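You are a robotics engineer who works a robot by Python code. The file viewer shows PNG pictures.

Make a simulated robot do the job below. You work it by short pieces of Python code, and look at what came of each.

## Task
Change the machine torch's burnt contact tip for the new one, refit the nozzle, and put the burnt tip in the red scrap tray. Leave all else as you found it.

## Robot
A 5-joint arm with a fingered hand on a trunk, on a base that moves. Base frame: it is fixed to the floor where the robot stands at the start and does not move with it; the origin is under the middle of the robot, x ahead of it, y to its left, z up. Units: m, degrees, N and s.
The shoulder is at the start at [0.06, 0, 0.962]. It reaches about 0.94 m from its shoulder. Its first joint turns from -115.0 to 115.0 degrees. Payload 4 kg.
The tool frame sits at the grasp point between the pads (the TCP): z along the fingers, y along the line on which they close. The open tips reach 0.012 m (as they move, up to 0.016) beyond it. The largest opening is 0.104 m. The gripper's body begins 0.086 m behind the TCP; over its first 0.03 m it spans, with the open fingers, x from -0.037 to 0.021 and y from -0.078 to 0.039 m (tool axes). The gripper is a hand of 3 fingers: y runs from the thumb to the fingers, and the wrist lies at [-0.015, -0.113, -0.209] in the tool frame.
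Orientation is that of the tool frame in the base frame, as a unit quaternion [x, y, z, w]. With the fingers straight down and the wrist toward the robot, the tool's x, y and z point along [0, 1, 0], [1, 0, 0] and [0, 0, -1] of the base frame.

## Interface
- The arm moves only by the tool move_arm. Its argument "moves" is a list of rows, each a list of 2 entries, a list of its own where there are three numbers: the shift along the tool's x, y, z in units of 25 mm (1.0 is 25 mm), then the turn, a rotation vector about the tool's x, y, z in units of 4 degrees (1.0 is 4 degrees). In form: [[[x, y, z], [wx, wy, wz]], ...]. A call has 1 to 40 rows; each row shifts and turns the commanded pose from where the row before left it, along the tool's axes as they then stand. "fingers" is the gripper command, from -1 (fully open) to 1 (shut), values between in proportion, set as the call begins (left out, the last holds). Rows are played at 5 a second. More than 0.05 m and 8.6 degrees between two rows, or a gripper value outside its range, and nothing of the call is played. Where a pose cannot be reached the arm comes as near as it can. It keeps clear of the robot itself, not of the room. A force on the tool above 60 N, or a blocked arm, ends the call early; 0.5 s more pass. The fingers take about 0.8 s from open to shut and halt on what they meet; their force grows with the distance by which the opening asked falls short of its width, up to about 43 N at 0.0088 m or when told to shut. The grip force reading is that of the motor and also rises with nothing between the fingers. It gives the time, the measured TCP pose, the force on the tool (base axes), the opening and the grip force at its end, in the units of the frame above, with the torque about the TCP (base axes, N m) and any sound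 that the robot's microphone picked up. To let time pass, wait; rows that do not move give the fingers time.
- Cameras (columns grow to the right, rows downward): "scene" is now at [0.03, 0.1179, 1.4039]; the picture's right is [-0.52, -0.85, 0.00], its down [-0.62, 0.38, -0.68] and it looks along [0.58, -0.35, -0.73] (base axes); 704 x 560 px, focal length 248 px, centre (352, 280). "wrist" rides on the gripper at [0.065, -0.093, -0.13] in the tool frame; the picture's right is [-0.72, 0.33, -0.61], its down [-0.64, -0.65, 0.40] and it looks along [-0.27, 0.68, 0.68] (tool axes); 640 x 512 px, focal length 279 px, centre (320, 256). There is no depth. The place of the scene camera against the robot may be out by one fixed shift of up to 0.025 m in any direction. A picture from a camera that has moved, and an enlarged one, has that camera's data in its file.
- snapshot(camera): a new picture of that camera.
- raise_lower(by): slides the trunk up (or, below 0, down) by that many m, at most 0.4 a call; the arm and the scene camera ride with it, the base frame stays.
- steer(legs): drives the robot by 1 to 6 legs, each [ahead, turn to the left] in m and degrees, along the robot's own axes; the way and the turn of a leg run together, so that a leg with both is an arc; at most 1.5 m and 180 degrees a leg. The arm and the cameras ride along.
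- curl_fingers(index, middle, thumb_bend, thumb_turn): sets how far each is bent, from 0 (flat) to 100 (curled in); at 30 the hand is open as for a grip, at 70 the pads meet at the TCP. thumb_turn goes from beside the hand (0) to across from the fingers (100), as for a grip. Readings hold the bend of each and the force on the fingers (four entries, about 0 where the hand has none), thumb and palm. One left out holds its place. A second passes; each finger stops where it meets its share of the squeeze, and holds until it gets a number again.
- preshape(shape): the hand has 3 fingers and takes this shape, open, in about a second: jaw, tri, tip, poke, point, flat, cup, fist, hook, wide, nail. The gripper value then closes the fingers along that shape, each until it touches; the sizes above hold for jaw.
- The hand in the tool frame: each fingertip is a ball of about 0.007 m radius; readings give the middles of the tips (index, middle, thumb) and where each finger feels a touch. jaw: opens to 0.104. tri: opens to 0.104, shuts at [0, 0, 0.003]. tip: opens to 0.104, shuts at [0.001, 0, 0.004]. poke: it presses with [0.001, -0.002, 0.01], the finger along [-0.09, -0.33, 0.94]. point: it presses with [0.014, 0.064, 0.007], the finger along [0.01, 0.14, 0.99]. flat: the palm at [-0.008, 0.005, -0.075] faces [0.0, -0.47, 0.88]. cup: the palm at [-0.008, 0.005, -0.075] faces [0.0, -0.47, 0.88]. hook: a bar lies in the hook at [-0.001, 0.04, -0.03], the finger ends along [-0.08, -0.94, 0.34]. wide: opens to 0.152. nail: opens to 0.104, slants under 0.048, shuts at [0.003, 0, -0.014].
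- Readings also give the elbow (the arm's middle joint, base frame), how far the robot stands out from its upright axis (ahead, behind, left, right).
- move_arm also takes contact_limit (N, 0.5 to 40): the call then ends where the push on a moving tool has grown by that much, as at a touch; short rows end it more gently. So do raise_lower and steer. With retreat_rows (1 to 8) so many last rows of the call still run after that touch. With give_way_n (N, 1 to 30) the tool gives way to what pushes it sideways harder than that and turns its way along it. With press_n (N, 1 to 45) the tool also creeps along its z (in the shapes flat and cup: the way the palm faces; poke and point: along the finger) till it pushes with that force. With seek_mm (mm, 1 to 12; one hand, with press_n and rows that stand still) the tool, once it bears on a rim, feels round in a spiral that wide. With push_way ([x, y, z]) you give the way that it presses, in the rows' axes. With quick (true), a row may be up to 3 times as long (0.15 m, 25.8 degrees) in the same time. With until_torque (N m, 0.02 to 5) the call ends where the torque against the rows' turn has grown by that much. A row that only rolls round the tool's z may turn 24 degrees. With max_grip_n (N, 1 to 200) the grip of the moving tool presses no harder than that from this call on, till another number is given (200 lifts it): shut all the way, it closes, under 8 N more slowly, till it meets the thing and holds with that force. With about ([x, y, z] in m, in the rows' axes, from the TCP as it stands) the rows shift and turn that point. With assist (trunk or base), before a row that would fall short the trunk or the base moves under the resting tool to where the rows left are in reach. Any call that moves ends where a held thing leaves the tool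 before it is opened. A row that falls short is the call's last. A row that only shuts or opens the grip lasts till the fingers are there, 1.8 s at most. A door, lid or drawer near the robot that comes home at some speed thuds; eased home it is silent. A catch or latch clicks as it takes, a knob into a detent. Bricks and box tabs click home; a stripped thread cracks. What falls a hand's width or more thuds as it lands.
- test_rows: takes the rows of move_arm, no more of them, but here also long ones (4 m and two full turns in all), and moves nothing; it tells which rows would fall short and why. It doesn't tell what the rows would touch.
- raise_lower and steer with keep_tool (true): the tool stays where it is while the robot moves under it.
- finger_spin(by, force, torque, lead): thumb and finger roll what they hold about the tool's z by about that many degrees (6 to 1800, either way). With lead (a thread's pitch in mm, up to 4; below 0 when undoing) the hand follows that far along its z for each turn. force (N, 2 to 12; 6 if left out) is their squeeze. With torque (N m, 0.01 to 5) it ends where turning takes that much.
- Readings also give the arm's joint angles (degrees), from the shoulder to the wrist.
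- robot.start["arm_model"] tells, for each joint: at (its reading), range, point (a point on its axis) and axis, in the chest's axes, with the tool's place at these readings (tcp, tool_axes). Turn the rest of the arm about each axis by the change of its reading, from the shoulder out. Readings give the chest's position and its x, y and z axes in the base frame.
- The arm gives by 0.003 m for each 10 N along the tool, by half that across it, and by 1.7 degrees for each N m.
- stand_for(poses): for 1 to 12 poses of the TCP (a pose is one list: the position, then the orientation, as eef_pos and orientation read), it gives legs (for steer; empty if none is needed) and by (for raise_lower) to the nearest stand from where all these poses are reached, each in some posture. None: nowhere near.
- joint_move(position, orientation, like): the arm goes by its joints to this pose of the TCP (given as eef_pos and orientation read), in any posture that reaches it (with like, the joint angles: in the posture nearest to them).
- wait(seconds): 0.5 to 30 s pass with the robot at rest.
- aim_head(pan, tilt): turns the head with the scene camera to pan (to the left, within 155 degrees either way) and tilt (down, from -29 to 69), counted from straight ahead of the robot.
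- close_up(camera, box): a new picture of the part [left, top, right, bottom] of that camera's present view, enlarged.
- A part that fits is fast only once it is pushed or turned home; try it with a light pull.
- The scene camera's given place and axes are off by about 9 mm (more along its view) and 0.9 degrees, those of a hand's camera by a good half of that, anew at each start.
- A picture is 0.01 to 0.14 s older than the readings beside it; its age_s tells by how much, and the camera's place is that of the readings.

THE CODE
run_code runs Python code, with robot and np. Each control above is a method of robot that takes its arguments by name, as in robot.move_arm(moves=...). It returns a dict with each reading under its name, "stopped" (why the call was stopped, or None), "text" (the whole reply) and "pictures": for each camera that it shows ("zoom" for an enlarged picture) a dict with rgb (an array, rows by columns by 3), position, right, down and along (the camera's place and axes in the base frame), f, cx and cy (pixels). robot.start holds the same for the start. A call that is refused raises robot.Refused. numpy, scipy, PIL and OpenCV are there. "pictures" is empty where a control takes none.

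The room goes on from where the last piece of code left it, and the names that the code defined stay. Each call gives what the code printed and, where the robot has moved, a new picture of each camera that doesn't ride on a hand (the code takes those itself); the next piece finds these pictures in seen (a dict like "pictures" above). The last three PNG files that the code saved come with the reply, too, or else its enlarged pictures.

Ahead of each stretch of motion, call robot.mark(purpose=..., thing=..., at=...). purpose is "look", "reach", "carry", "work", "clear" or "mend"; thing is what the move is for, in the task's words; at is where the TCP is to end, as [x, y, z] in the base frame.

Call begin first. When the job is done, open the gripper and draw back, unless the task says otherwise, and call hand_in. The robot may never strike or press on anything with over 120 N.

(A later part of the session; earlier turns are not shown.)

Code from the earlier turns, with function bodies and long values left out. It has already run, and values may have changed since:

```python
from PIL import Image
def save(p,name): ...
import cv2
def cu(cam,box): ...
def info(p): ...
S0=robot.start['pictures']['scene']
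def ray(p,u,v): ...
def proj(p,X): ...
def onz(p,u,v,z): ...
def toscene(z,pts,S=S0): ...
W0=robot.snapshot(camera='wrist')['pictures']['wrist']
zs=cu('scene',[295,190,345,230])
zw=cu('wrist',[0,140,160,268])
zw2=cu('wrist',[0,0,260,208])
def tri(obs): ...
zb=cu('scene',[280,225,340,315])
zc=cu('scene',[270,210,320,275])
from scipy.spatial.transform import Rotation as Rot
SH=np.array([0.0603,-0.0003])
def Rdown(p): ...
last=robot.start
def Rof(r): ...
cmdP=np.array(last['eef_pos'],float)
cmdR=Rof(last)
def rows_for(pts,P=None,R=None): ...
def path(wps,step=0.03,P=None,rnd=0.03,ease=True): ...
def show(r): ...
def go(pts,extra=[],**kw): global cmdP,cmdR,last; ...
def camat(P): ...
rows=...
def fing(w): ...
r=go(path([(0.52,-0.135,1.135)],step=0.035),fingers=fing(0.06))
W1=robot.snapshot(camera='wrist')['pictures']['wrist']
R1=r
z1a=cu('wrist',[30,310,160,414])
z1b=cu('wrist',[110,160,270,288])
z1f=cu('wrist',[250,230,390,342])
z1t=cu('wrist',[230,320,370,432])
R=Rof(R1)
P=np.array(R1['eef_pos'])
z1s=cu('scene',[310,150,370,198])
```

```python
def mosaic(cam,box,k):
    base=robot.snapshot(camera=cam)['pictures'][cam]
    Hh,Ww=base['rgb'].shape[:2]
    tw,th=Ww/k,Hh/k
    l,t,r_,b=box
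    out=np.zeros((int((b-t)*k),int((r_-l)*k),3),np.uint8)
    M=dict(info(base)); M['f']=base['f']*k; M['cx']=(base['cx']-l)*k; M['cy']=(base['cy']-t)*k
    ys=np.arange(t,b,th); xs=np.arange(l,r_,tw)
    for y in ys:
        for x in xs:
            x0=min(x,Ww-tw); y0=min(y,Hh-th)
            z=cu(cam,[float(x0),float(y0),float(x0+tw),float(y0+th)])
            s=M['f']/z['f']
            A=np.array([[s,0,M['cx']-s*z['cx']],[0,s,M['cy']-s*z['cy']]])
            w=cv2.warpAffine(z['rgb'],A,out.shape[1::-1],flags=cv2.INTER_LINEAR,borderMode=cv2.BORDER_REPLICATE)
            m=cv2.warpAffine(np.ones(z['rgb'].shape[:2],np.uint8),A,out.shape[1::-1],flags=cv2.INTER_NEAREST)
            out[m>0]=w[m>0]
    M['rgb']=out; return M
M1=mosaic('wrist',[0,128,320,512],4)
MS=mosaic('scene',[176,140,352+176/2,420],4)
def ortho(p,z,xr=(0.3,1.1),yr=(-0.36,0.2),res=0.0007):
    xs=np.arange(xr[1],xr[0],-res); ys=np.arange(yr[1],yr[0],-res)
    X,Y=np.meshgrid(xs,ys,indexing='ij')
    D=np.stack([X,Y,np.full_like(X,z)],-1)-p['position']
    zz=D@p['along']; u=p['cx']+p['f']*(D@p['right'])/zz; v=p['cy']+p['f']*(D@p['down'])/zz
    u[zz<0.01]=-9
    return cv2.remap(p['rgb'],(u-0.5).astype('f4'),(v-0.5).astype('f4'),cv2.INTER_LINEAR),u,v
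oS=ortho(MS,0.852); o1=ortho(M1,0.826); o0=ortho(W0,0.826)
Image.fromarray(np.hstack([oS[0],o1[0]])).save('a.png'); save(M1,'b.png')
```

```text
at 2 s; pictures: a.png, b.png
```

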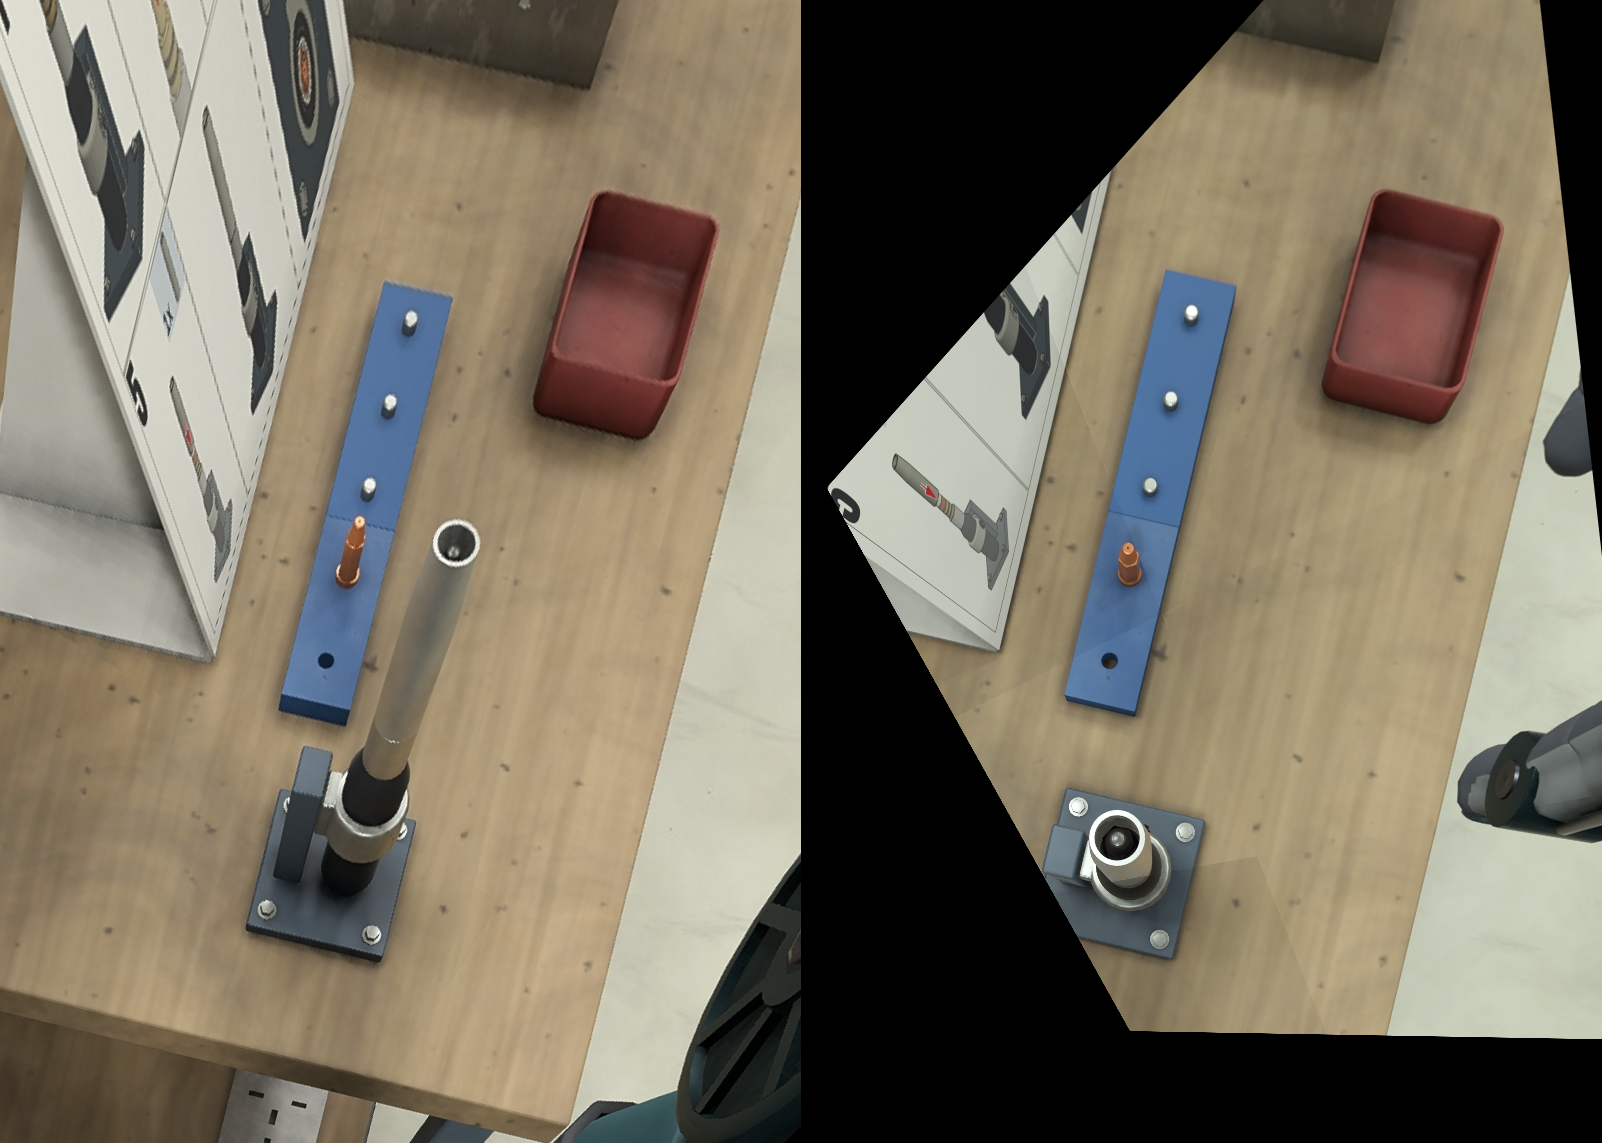

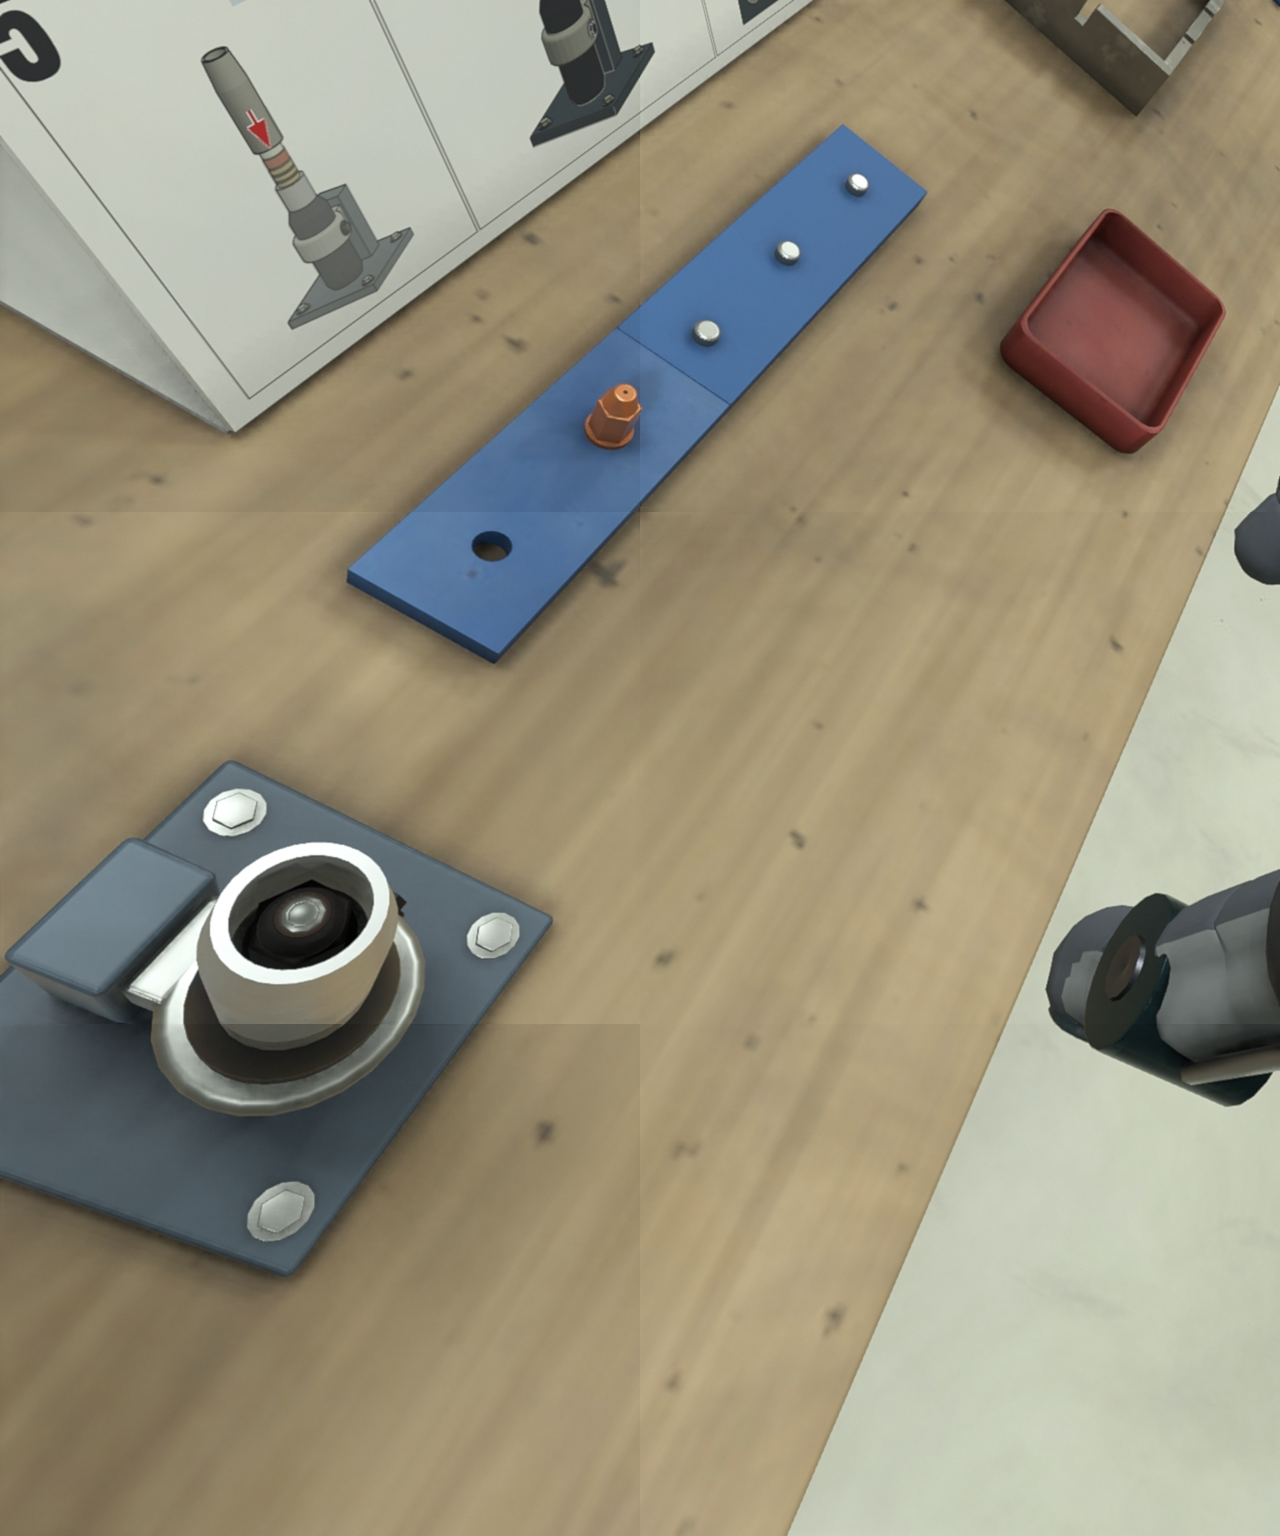

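```python
from scipy.optimize import least_squares
from scipy import ndimage as ndi
def dog(im):
    g=np.log(im.astype('f4').mean(2)+5)
    return cv2.GaussianBlur(g,(0,0),1.5)-cv2.GaussianBlur(g,(0,0),7)
def woodmask(im,er=21):
    im=cv2.GaussianBlur(im,(0,0),2.5).astype('f4'); r,g,b=im[...,0],im[...,1],im[...,2]
    m=(r>70)&(r>b*1.13)&(r<g*1.4)&(r>g*1.03)&(g>b*1.05)
    m=cv2.morphologyEx(m.astype('u1'),cv2.MORPH_CLOSE,np.ones((11,11)))
    return cv2.erode(m,np.ones((er,er)),borderValue=0)>0
dref=dog(o1[0]); mref=woodmask(o1[0],25)
mn=(ndi.minimum_filter(dref,21)==dref)&(dref<-0.04)&mref
feats=np.argwhere(mn); print(len(feats))
def match(o,search=40,hw=16,thr=0.6):
    d=dog(o[0]); m=woodmask(o[0],15); res={}
    for k,(i,j) in enumerate(feats):
        if i<hw or j<hw or i+hw>=d.shape[0] or j+hw>=d.shape[1]: continue
        T=dref[i-hw:i+hw+1,j-hw:j+hw+1]
        i0,j0=max(0,i-hw-search),max(0,j-hw-search)
        S=d[i0:i+hw+search+1,j0:j+hw+search+1]
        c=cv2.matchTemplate(S,T,cv2.TM_CCOEFF_NORMED)
        c=c*m[i0+hw:i0+hw+c.shape[0],j0+hw:j0+hw+c.shape[1]]
        a,b=np.unravel_index(c.argmax(),c.shape)
        if c[a,b]<thr or a in(0,c.shape[0]-1) or b in (0,c.shape[1]-1): continue
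        da=0.5*(c[a-1,b]-c[a+1,b])/(c[a-1,b]-2*c[a,b]+c[a+1,b]); db=0.5*(c[a,b-1]-c[a,b+1])/(c[a,b-1]-2*c[a,b]+c[a,b+1])
        res[k]=(i0+hw+a+da,j0+hw+b+db)
    ks=list(res)
    if len(ks)<5: return {}
    Hh,inl=cv2.findHomography(np.float32([feats[k] for k in ks]),np.float32([res[k] for k in ks]),cv2.RANSAC,2.0)
    return {k:(float(ndi.map_coordinates(o[1],np.array(res[k])[:,None],order=1)[0]),float(ndi.map_coordinates(o[2],np.array(res[k])[:,None],order=1)[0])) for k,f in zip(ks,inl.ravel()) if f}
OBS=[]  # (name, cam, posekey, pic, u, v, sigma(rad))
def add(name,cam,key,p,u,v,s=None):
    OBS.append((name,cam,key,info(p),u,v,s or (0.0009 if cam=='w' else 0.0007)))
mS=match(oS); m0=match(o0); mzw=match(ortho(zw,0.826)); mzw2=match(ortho(zw2,0.826))
print(len(mS),len(m0),len(mzw),len(mzw2))
for k,(i,j) in enumerate(feats): add('b%d'%k,'w',1,M1,o1[1][i,j],o1[2][i,j])
for k,uv in mS.items(): add('b%d'%k,'s',0,MS,*uv)
for k,uv in m0.items(): add('b%d'%k,'w',0,W0,*uv,s=0.0015)
for k,uv in mzw.items(): add('b%d'%k,'w',0,zw,*uv)
for k,uv in mzw2.items(): add('b%d'%k,'w',0,zw2,*uv)
for n,o in dict(nozzle=[(zc,466.5,253),(z1a,221,228)],newtip=[(zc,299,287),(z1b,185,264)],hole=[(zc,335.5,446),(z1b,52,418)],
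  peg1=[(zc,292,249),(z1b,267,202)],peg2=[(zc,274,167),(z1b,348,122)],peg3=[(zc,257,92),(z1b,418,54)],
  plate=[(zb,454,316),(z1a,533,234)],bolt=[(zb,472,445),(M1,281,1209)],rackc=[(zc,305,58),(z1b,487,65)]).items():
    add(n,'s',0,*o[0]); add(n,'w',1,*o[1])
add('rackc','w',0,zw,29,100)
POSE={0:(np.array(robot.start['eef_pos']),Rof(robot.start)),1:(np.array(R1['eef_pos']),Rof(R1))}
TIPOBS=[('w',1,info(z1f),313,156,np.array([0.006,0.037,0.0037]),0.003),('w',1,info(z1f),398,221,np.array([-0.011,0.037,0.0037]),0.003),('s',1,info(z1s),239,250,np.array([0.006,0.037,0.0037]),0.001)]
def corr(p,cam,key,x,keys):
    q=dict(p)
    if cam=='s': t=x[0:3]; T=Rot.from_rotvec(x[3:6]).as_matrix(); pos=p['position']+t
    else:
        P,R=POSE[key]; T=Rot.from_rotvec(R@x[9:12]).as_matrix(); pos=p['position']+R@x[6:9]
        if key in keys:
            e=x[13+6*keys.index(key):19+6*keys.index(key)]
            T2=Rot.from_rotvec(e[3:]).as_matrix(); pos=P+e[:3]+T2@(pos-P); T=T2@T
    q['position']=pos
    for a in('right','down','along'): q[a]=T@p[a]
    return q
VERT=[]
def solve():
    global XS,PT,KEYS
    from collections import Counter
    cnt={}
    for o in OBS: cnt.setdefault(o[0],set()).add((o[1],o[2]))
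    obs=[o for o in OBS if len(cnt[o[0]])>1]
    names=sorted({o[0] for o in obs}); KEYS=keys=sorted(POSE); n0=13+6*len(keys)
    x0=np.zeros(n0+3*len(names)); x0[12]=0.83
    for i,n in enumerate(names): x0[n0+3*i:n0+3*i+3]=tri([(o[3],o[4],o[5]) for o in obs if o[0]==n])[0]
    groups={}
    for o in obs: groups.setdefault((o[1],o[2],tuple(o[3]['position'])),[]).append(o)
    G=[(g[0][1],g[0][2],g[0][3],np.array([names.index(o[0]) for o in g]),np.array([[(o[4]-o[3]['cx'])/o[3]['f'],(o[5]-o[3]['cy'])/o[3]['f']] for o in g]),np.array([o[6] for o in g])) for g in groups.values()]
    bi=[i for i,n in enumerate(names) if n[0]=='b' and n[1].isdigit()]
    def f(x):
        X=x[n0:].reshape(-1,3); res=[x[0:3]/0.015,x[3:6]/0.01,x[6:9]/0.003,x[9:12]/0.006]
        for i in range(len(keys)): res+= [x[13+6*i:16+6*i]/0.0004,x[16+6*i:19+6*i]/0.0012]
        for cam,key,p,idx,uv,s in G:
            q=corr(p,cam,key,x,keys); D=X[idx]-q['position']; zz=D@q['along']
            res+=[((D@q['right'])/zz-uv[:,0])/s,((D@q['down'])/zz-uv[:,1])/s]
        res.append((X[bi,2]-x[12])/0.0002)
        for cam,key,p,u,v,t,s in TIPOBS:
            P,R=POSE[key]; q=corr(p,cam,None if cam=='s' else key,x,[]) ; res.append((proj(q,P+R@t)-[u,v])/p['f']/s)
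        return np.concatenate(res)
    s=least_squares(f,x0,loss='soft_l1',f_scale=1.5,x_scale=0.001); XS=s.x
    C=np.linalg.inv(s.jac.T@s.jac); sd=np.sqrt(np.diag(C))
    print('rms',np.sqrt(np.mean(s.fun**2)),'scene',XS[:3],np.degrees(XS[3:6]),'wrist',XS[6:9],sd[6:9],np.degrees(XS[9:12]),'bench',XS[12],sd[12])
    print('tipres',s.fun[-2*len(TIPOBS):])
    PT={n:XS[n0+3*i:n0+3*i+3] for i,n in enumerate(names)}
    for i,n in enumerate(names):
        if i not in bi: print(n,PT[n],sd[n0+3*i:n0+3*i+3])
solve()
```

```text
59
44 18 6 13
rms 0.30290570841118214 scene [-0.0085 -0.002  -0.0158] [ 0.5255 -0.1098  0.6078] wrist [-0.0047  0.0029  0.0014] [0.0008 0.0014 0.0012] [ 0.2323  0.2275 -0.0709] bench 0.8225460804878388 0.00191167900198822
tipres [ 0.6563 -0.7181 -0.8774  0.4943  0.4079  0.0634]
bolt [ 0.4436 -0.0534  0.8333] [0.0015 0.001  0.0021]
hole [ 0.6339 -0.019   0.8344] [0.0019 0.0012 0.0022]
newtip [ 0.692  -0.0327  0.8654] [0.0021 0.0013 0.0022]
nozzle [ 0.4863 -0.0346  1.0178] [0.0014 0.001  0.0014]
peg1 [ 0.7497 -0.0465  0.84  ] [0.0025 0.0014 0.0024]
peg2 [ 0.8068 -0.0601  0.8409] [0.0029 0.0016 0.0026]
peg3 [ 0.8649 -0.074   0.8407] [0.0035 0.0017 0.0028]
plate [ 0.5255 -0.0848  0.8291] [0.0016 0.0011 0.0021]
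rackc [ 0.8906 -0.1053  0.8333] [0.0027 0.0018 0.002 ]
at 2 s; pictures: none, as the robot has not moved
```

```python
AX=PT['nozzle'].copy()
def tcp_for(axis_xy,z,off=(0,0)):
    p=np.array([axis_xy[0],axis_xy[1],z]); R=Rdown(p)
    return p-R@np.array([off[0],off[1],0])
g=tcp_for(AX,1.04,(-0.002,0))
r=go(path([g+[0,0,0.04],g],step=0.03,rnd=0.04)); R2=r
POSE[2]=(np.array(r['eef_pos']),Rof(r))
M2=mosaic('wrist',[0,128,480,512],4)
z2=cu('wrist',[220,250,380,378]); save(z2,'a.png')
z2b=cu('wrist',[220,160,380,288]); save(z2b,'b.png')
z2s=cu('scene',[270,190,360,262]); save(z2s,'c.png')
```

```text
clock: 4.4
eef_pos: [0.4868, -0.0316, 1.0403]
orientation: [0.745, 0.667, 0.0, 0.0]
wrist_force: [0.1, -0.9, 1.4]
ft_torque: [0.0, -0.01, -0.05]
opening: 0.059
grip_force: 0.0
shape: jaw
bend: [47.0, 47.0, 48.0, 100.0]
finger forces: [0.0, 0.0, 0.1, 0.0, 0.0, 0.1]
fingertips: [[0.0061, 0.0371, 0.0039], [-0.0112, 0.0367, 0.0036], [0.0001, -0.0379, 0.0029]]
joint angles: [6.3, -13.0, 0.0, 117.2, 0.0, 38.8, 0.0]
elbow: [0.022, 0.0044, 1.298]
joints allow a turn about the tool's z of: [0.0, 0.0]
trunk travel left (down, up): [-0.475, 0.515]
robot x, y, heading: [0.0019, 0.0005, -0.2]
stands out: [0.555, 0.286, 0.326, 0.326]
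chest position: [0.0003, -0.0002, 0.9616]
chest axes: [[1.0, 0.0, 0.0], [0.0, 1.0, -0.0001], [0.0, 0.0001, 1.0]]
head pan, tilt: [-31.4, 47.0]
cmd [ 0.4866 -0.0326  1.04  ] tilt [0.     0.     0.1163]
at 4 s; pictures: scene, a.png, b.png, c.png
```

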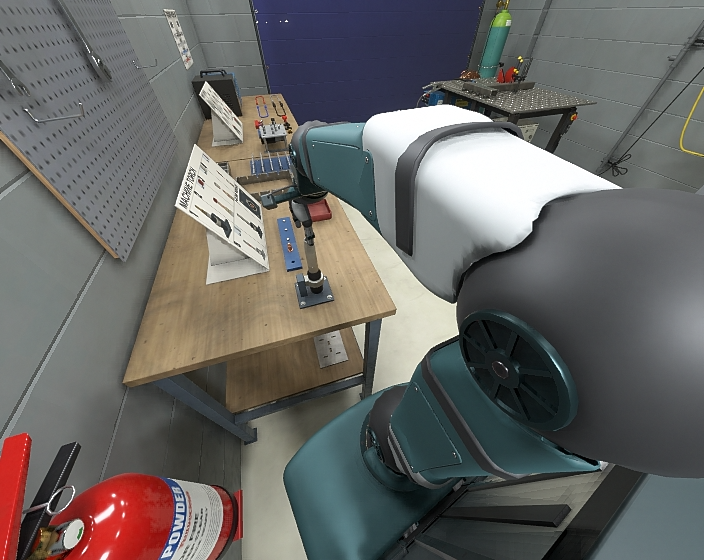

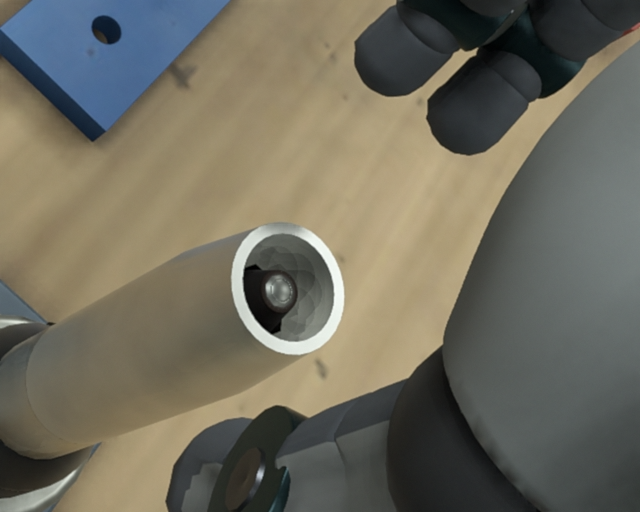

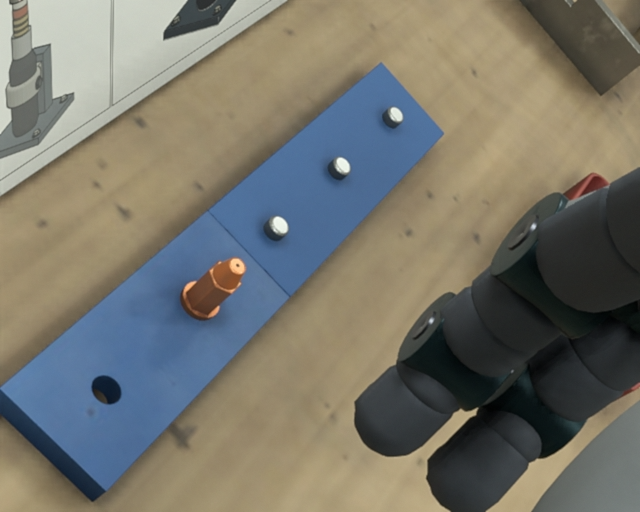

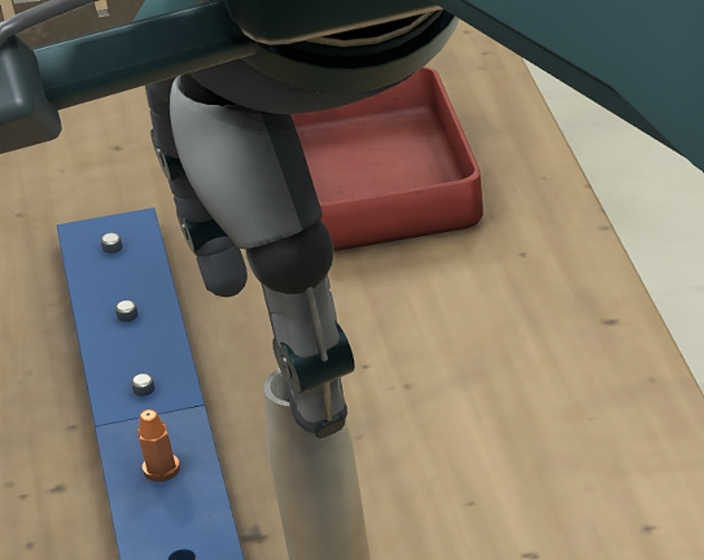

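```python
m2=match(ortho(M2,0.826)); print(len(m2))
for k,uv in m2.items(): add('b%d'%k,'w',2,M2,*uv)
add('nozzle','w',2,z2,288,288.5)
for n,uv in dict(newtip=(236.5,266),hole=(106.5,389.5),peg1=(277.5,226),peg2=(341,166),peg3=(394.5,115),rackc=(443,133)).items(): add(n,'w',2,z2b,*uv)
TIPOBS.append(('s',2,info(z2s),226,276,np.array([0.006,0.037,0.0037]),0.001))
solve()
def C(p,key=None,cam='w'): return corr(p,cam,key,XS,KEYS)
def circle(c,r,n=40): return [np.array(c)+[r*np.cos(t),r*np.sin(t),0] for t in np.linspace(0,2*np.pi,n,endpoint=False)]
def overlay(p,q,sets,name,up=1):
    im=np.ascontiguousarray(p['rgb']).copy()
    if up>1: im=cv2.resize(im,None,fx=up,fy=up,interpolation=cv2.INTER_CUBIC)
    cols=[(255,0,0),(0,255,0),(0,128,255),(255,255,0),(255,0,255),(0,255,255)]
    for i,s in enumerate(sets):
        for X in s:
            u=proj(q,X)*up-0.5
            cv2.circle(im,(int(round(u[0]*16)),int(round(u[1]*16))),16,cols[i%6],-1,cv2.LINE_AA,4)
    Image.fromarray(im).save(name)
AX=PT['nozzle'].copy()
sets=[circle(AX,0.0103),circle(AX-[0,0,0.022],0.0125),circle(AX-[0,0,0.08],0.0125)]
overlay(z2,C(z2,2),sets,'a.png',2); overlay(zb,C(zb,0,'s'),sets,'b.png',2)
```

```text
29
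rms 0.3622189117170676 scene [-0.0112 -0.0029 -0.015 ] [ 0.4806 -0.0845  0.8113] wrist [-0.0048  0.0023  0.0003] [0.0007 0.0013 0.001 ] [ 0.2813  0.1878 -0.265 ] bench 0.8224129021590314 0.001596122558994266
tipres [ 0.1778 -0.3636 -1.4992  0.8168  0.2664 -0.0113  0.0462 -0.9208]
bolt [ 0.4421 -0.0536  0.8331] [0.0014 0.0007 0.0018]
hole [ 0.6327 -0.0184  0.834 ] [0.0018 0.0009 0.0018]
newtip [ 0.6912 -0.0319  0.8646] [0.002  0.0011 0.0018]
nozzle [ 0.485  -0.0345  1.0174] [0.0014 0.0007 0.0012]
peg1 [ 0.7494 -0.0455  0.8386] [0.0023 0.0012 0.0021]
peg2 [ 0.8067 -0.059   0.8396] [0.0026 0.0014 0.0022]
peg3 [ 0.8653 -0.0727  0.8392] [0.003  0.0016 0.0023]
plate [ 0.5243 -0.0848  0.8289] [0.0015 0.0008 0.0019]
rackc [ 0.8901 -0.1038  0.8328] [0.0023 0.0016 0.0017]
at 4 s; pictures: a.png, b.png
```

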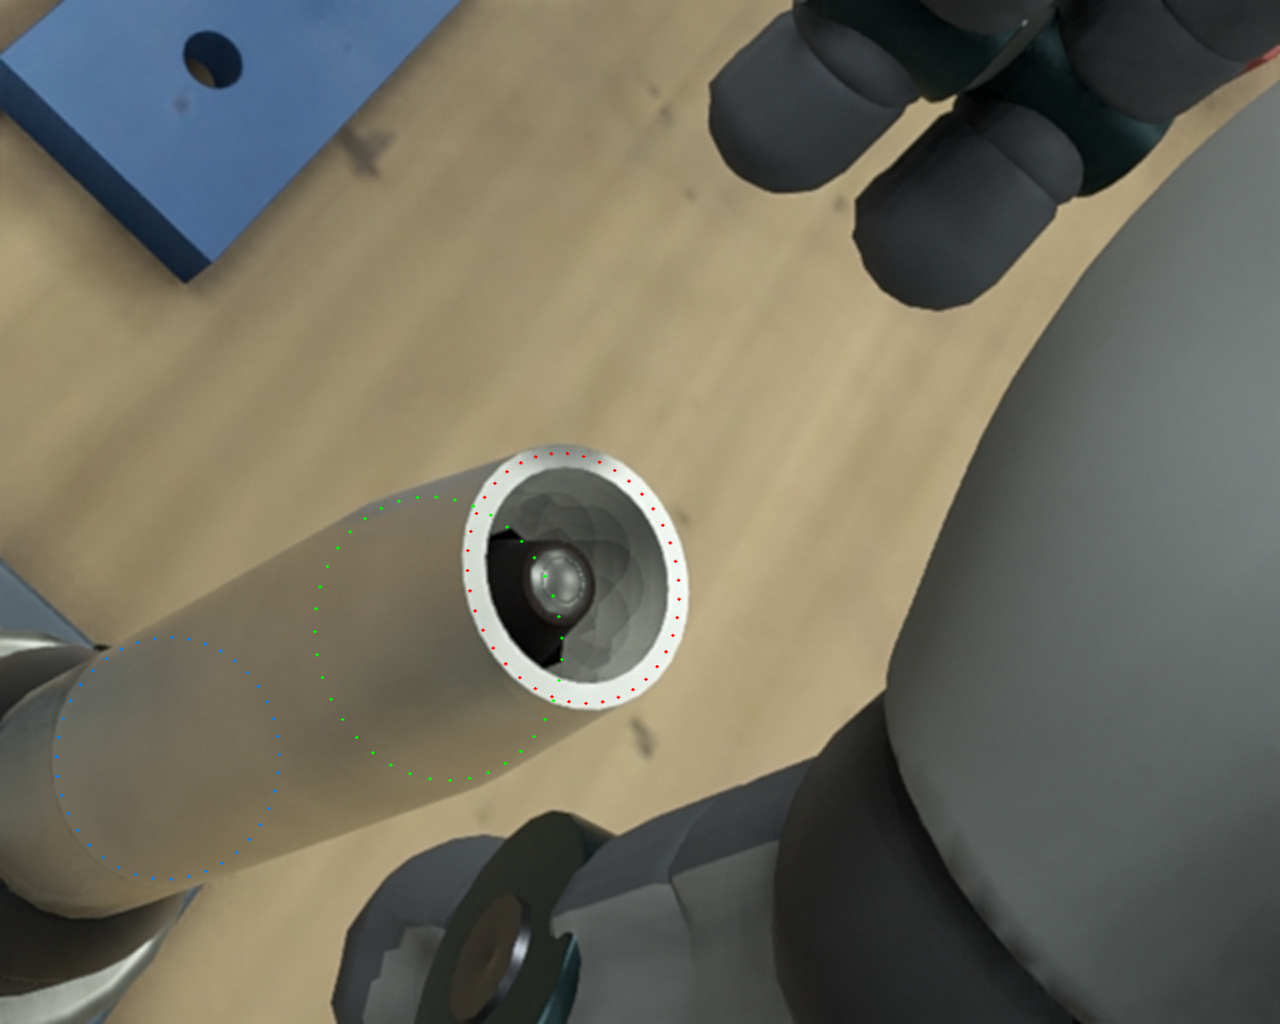

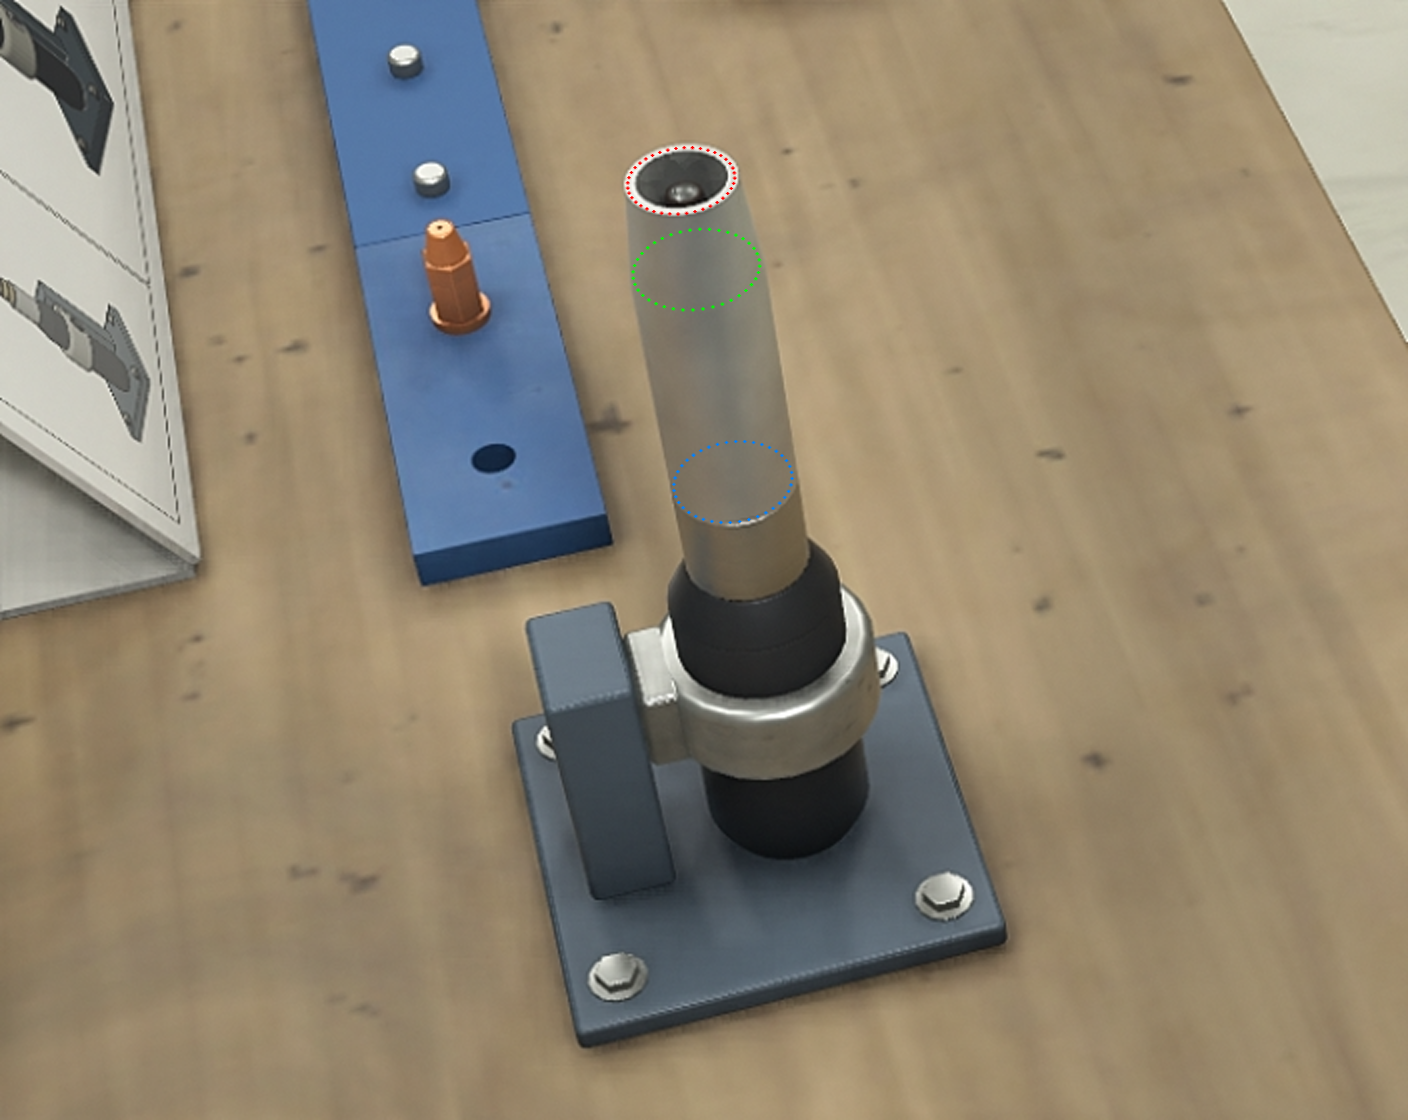

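```python
ZG=0.986
g=tcp_for(AX,ZG,(-0.002,0))
robot.mark(purpose='reach',thing='nozzle',at=list(map(float,g)))
r=go(path([g],step=0.018))
Z=[[0,0,0],[0,0,0]]
r=go([],extra=[Z]*4,fingers=1.0); RG=r
z3=cu('wrist',[220,200,420,360]); save(z3,'a.png')
z3s=cu('scene',[270,205,360,277]); save(z3s,'b.png')
```

```text
clock: 6.0
eef_pos: [0.4853, -0.032, 0.9854]
orientation: [0.745, 0.667, 0.0, 0.0]
wrist_force: [-0.2, -0.5, -0.2]
ft_torque: [0.02, 0.0, -0.02]
opening: 0.059
grip_force: 0.1
shape: jaw
bend: [47.0, 47.0, 48.0, 100.0]
finger forces: [0.0, 0.0, 0.0, 0.0, 0.0, 0.2]
fingertips: [[0.0061, 0.0371, 0.0039], [-0.0112, 0.0367, 0.0036], [0.0001, -0.0379, 0.0029]]
joint angles: [6.3, -11.0, 0.0, 124.4, 0.0, 29.6, 0.0]
elbow: [0.0314, 0.0018, 1.3017]
joints allow a turn about the tool's z of: [0.0, 0.0]
trunk travel left (down, up): [-0.475, 0.515]
robot x, y, heading: [0.0019, 0.0005, -0.2]
stands out: [0.553, 0.286, 0.326, 0.326]
chest position: [0.0002, -0.0002, 0.9616]
chest axes: [[1.0, 0.0, 0.0001], [0.0, 1.0, -0.0001], [-0.0001, 0.0001, 1.0]]
head pan, tilt: [-31.4, 47.0]
cmd [ 0.4852 -0.0325  0.986 ] tilt [0.    0.    0.041]
clock: 9.3
eef_pos: [0.4881, -0.0274, 0.9867]
orientation: [0.743, 0.669, 0.0, 0.001]
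wrist_force: [8.1, 15.7, 0.9]
mean force: [0.14, 2.94, 0.25]
ft_torque: [0.11, 0.0, 0.2]
opening: 0.0127
grip_force: 42.9
shape: jaw
bend: [71.0, 62.0, 70.0, 100.0]
finger forces: [0.1, 11.2, 0.1, 0.0, 0.0, 0.1]
fingertips: [[0.005, 0.006, 0.0006], [-0.0112, 0.0182, 0.0033], [0.006, 0.0032, -0.0041]]
touch: [-, [-0.0107, 0.0142, 0.0033], -]
joint angles: [5.9, -10.9, 0.0, 124.3, 0.0, 29.5, 0.2]
elbow: [0.0342, 0.0003, 1.3019]
joints allow a turn about the tool's z of: [0.0, 0.0]
trunk travel left (down, up): [-0.475, 0.515]
robot x, y, heading: [0.002, 0.0005, -0.1]
stands out: [0.543, 0.286, 0.326, 0.326]
chest position: [0.002, 0.0012, 0.9617]
chest axes: [[1.0, 0.0011, -0.0008], [-0.0011, 1.0, -0.0014], [0.0008, 0.0014, 1.0]]
head pan, tilt: [-31.4, 47.0]
cmd [ 0.4852 -0.0325  0.986 ] tilt [-0.0849 -0.077   0.37  ]
at 9 s; pictures: scene, a.png, b.png
```

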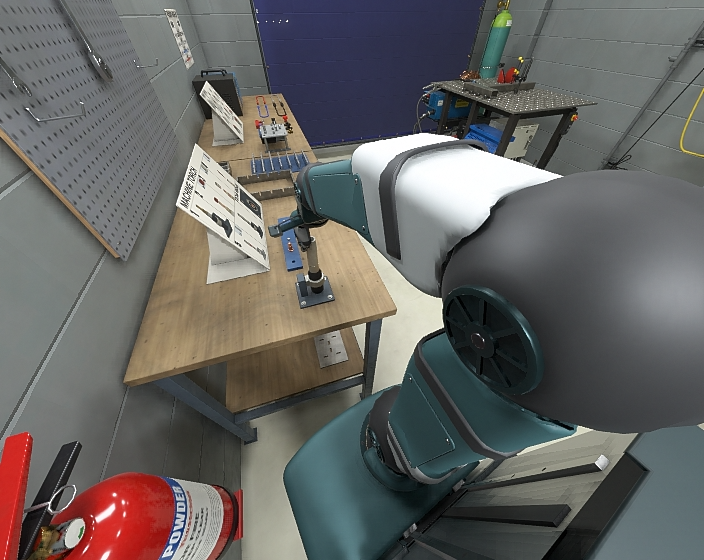

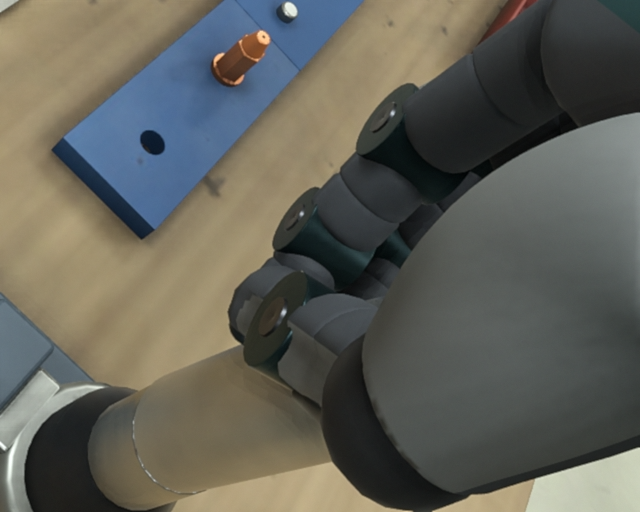

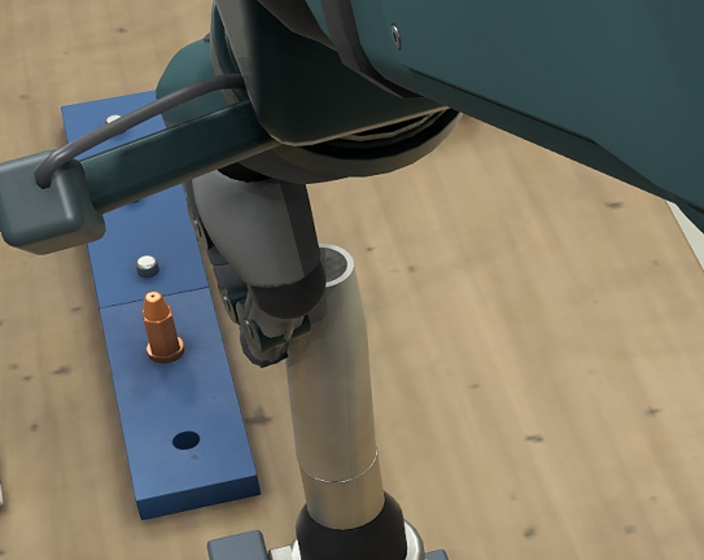

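```python
POSE[3]=(np.array(RG['eef_pos']),Rof(RG))
print(info(z3),info(z3s))
P,R=POSE[3]
tips=[[P+R@np.array(t)] for t in RG['fingertips']]
def ball(c,q,r=0.007):
    d=c-q['position']; d/=np.linalg.norm(d); a=np.cross(d,[0,0,1]); a/=np.linalg.norm(a); b=np.cross(d,a)
    return [c+r*(a*np.cos(t)+b*np.sin(t)) for t in np.linspace(0,2*np.pi,24,endpoint=False)]
for p,q,n in((z3,C(z3,3),'a.png'),(z3s,C(z3s,0,'s'),'b.png')):
    sets=[circle(AX,0.011)+circle(AX-[0,0,0.08],0.013)]+[ball(t[0],q) for t in tips]
    overlay(p,q,sets,n,2)
print(R.T@(AX-P))
```

```text
{'position': array([0.3989, 0.0475, 1.1164]), 'right': array([ 0.2499, -0.7493,  0.6133]), 'down': array([-0.7136, -0.5706, -0.4064]), 'along': array([ 0.6545, -0.3361, -0.6773]), 'f': 891.7, 'cx': 320.0, 'cy': 179.2, 'age_s': 0.022} {'position': array([0.031 , 0.1198, 1.4037]), 'right': array([-0.5198, -0.8543,  0.0016]), 'down': array([-0.6257,  0.3795, -0.6815]), 'along': array([ 0.5816, -0.3553, -0.7318]), 'f': 1931.4, 'cx': 639.8, 'cy': 583.3, 'age_s': 0.021}
[-0.0074 -0.0023 -0.0307]
at 9 s; pictures: a.png, b.png
```

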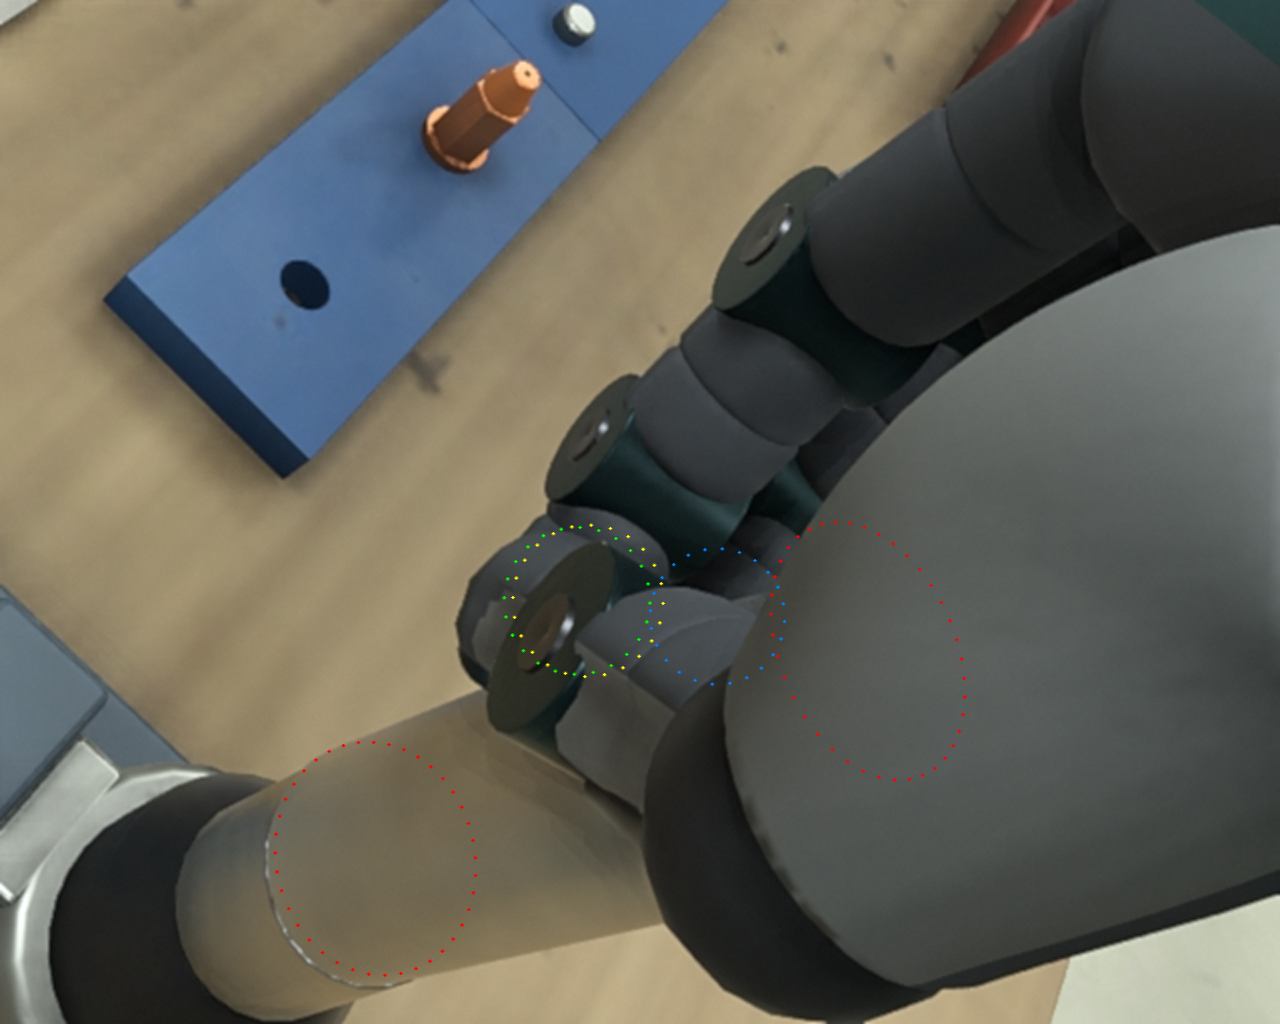

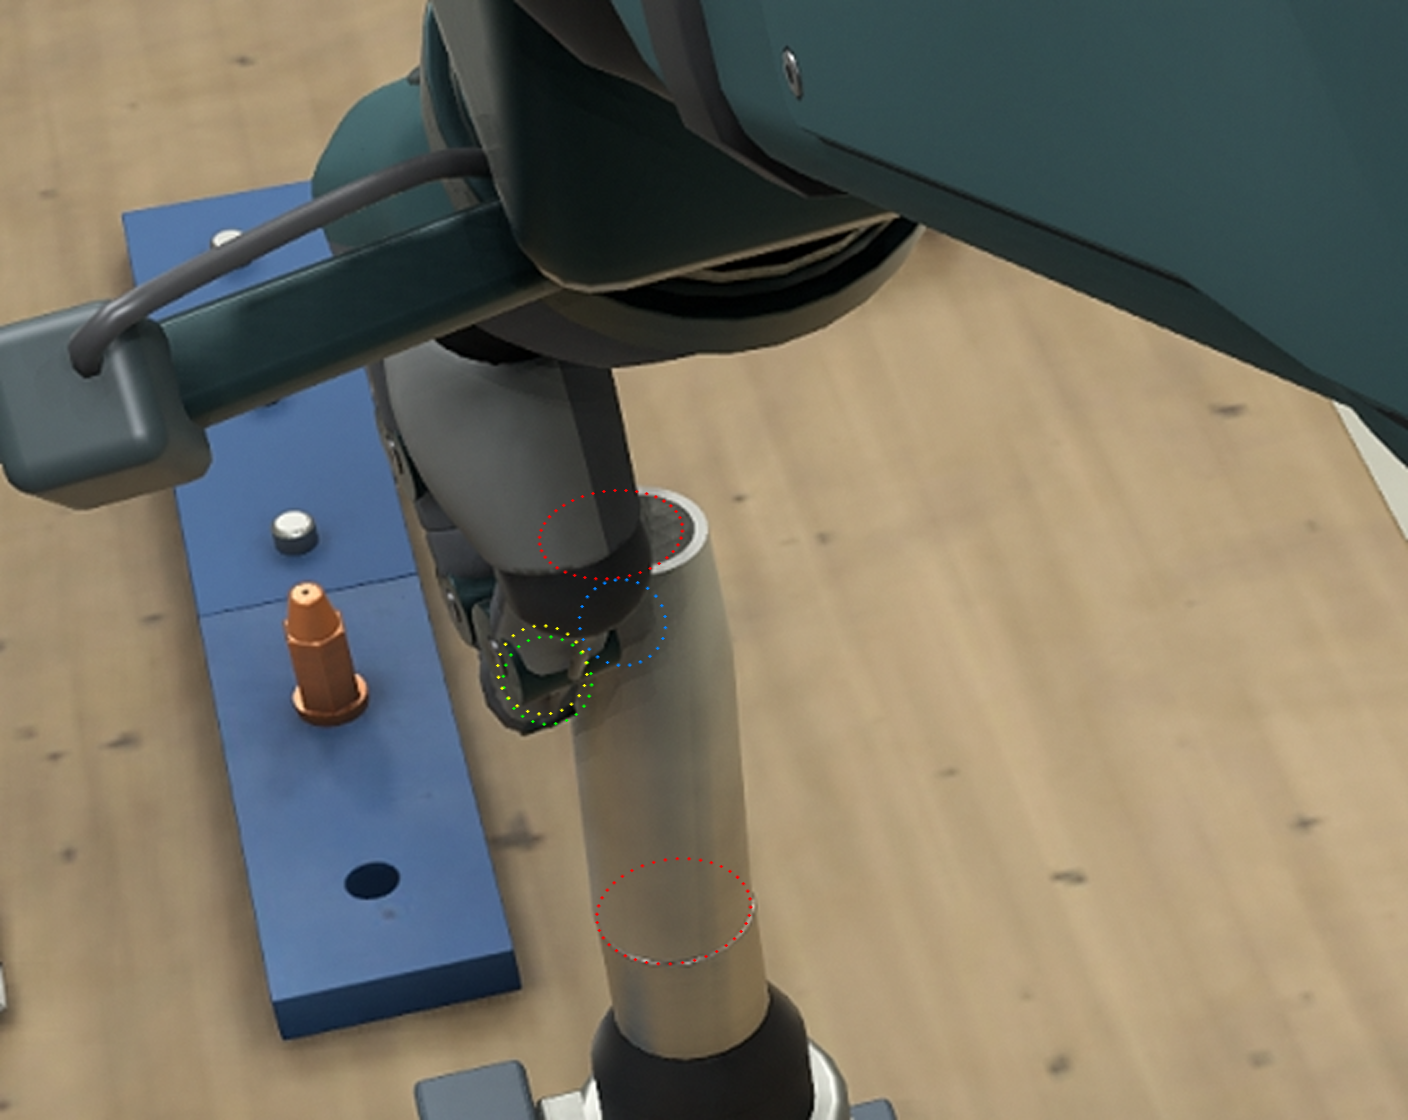

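```python
g=tcp_for(AX,ZG,(0.0005,0))
robot.mark(purpose='mend',thing='nozzle',at=list(map(float,g)))
r=go([cmdP.copy(),cmdP.copy(),cmdP.copy(),g],fingers=fing(0.045))
z4=cu('wrist',[220,200,420,360]); z4s=cu('scene',[270,205,360,277])
POSE[4]=(np.array(r['eef_pos']),Rof(r)); P,R=POSE[4]; R4=r
for p,q,n in((z4,C(z4,4),'a.png'),(z4s,C(z4s,0,'s'),'b.png')):
    sets=[circle(AX,0.011)+circle(AX-[0,0,0.08],0.013)]+[ball(P+R@np.array(t),q) for t in r['fingertips']]
    overlay(p,q,sets,n,2)
print(R.T@(AX-P))
```

```text
clock: 12.6
eef_pos: [0.4845, -0.0334, 0.9851]
orientation: [0.746, 0.666, 0.001, 0.001]
wrist_force: [0.1, 0.4, 1.3]
ft_torque: [0.0, 0.02, -0.02]
opening: 0.0461
grip_force: 0.0
shape: jaw
bend: [53.0, 53.0, 52.0, 100.0]
finger forces: [0.1, 0.1, 0.0, 0.0, 0.0, 0.0]
fingertips: [[0.0061, 0.0286, 0.0046], [-0.0113, 0.0302, 0.0033], [0.0004, -0.0315, 0.0024]]
joint angles: [6.5, -11.1, 0.0, 124.6, 0.0, 29.3, 0.1]
elbow: [0.0336, 0.0021, 1.302]
joints allow a turn about the tool's z of: [0.0, 0.0]
trunk travel left (down, up): [-0.475, 0.515]
robot x, y, heading: [0.0019, 0.0005, -0.2]
stands out: [0.549, 0.286, 0.326, 0.326]
chest position: [-0.0, 0.0005, 0.9621]
chest axes: [[1.0, 0.0, 0.0], [0.0, 1.0, -0.0001], [0.0, 0.0001, 1.0]]
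head pan, tilt: [-31.4, 47.0]
cmd [ 0.485 -0.035  0.986] tilt [-0.1618  0.0092  0.0035]
[-0.001   0.0007 -0.0323]
at 13 s; pictures: scene, a.png, b.png
```

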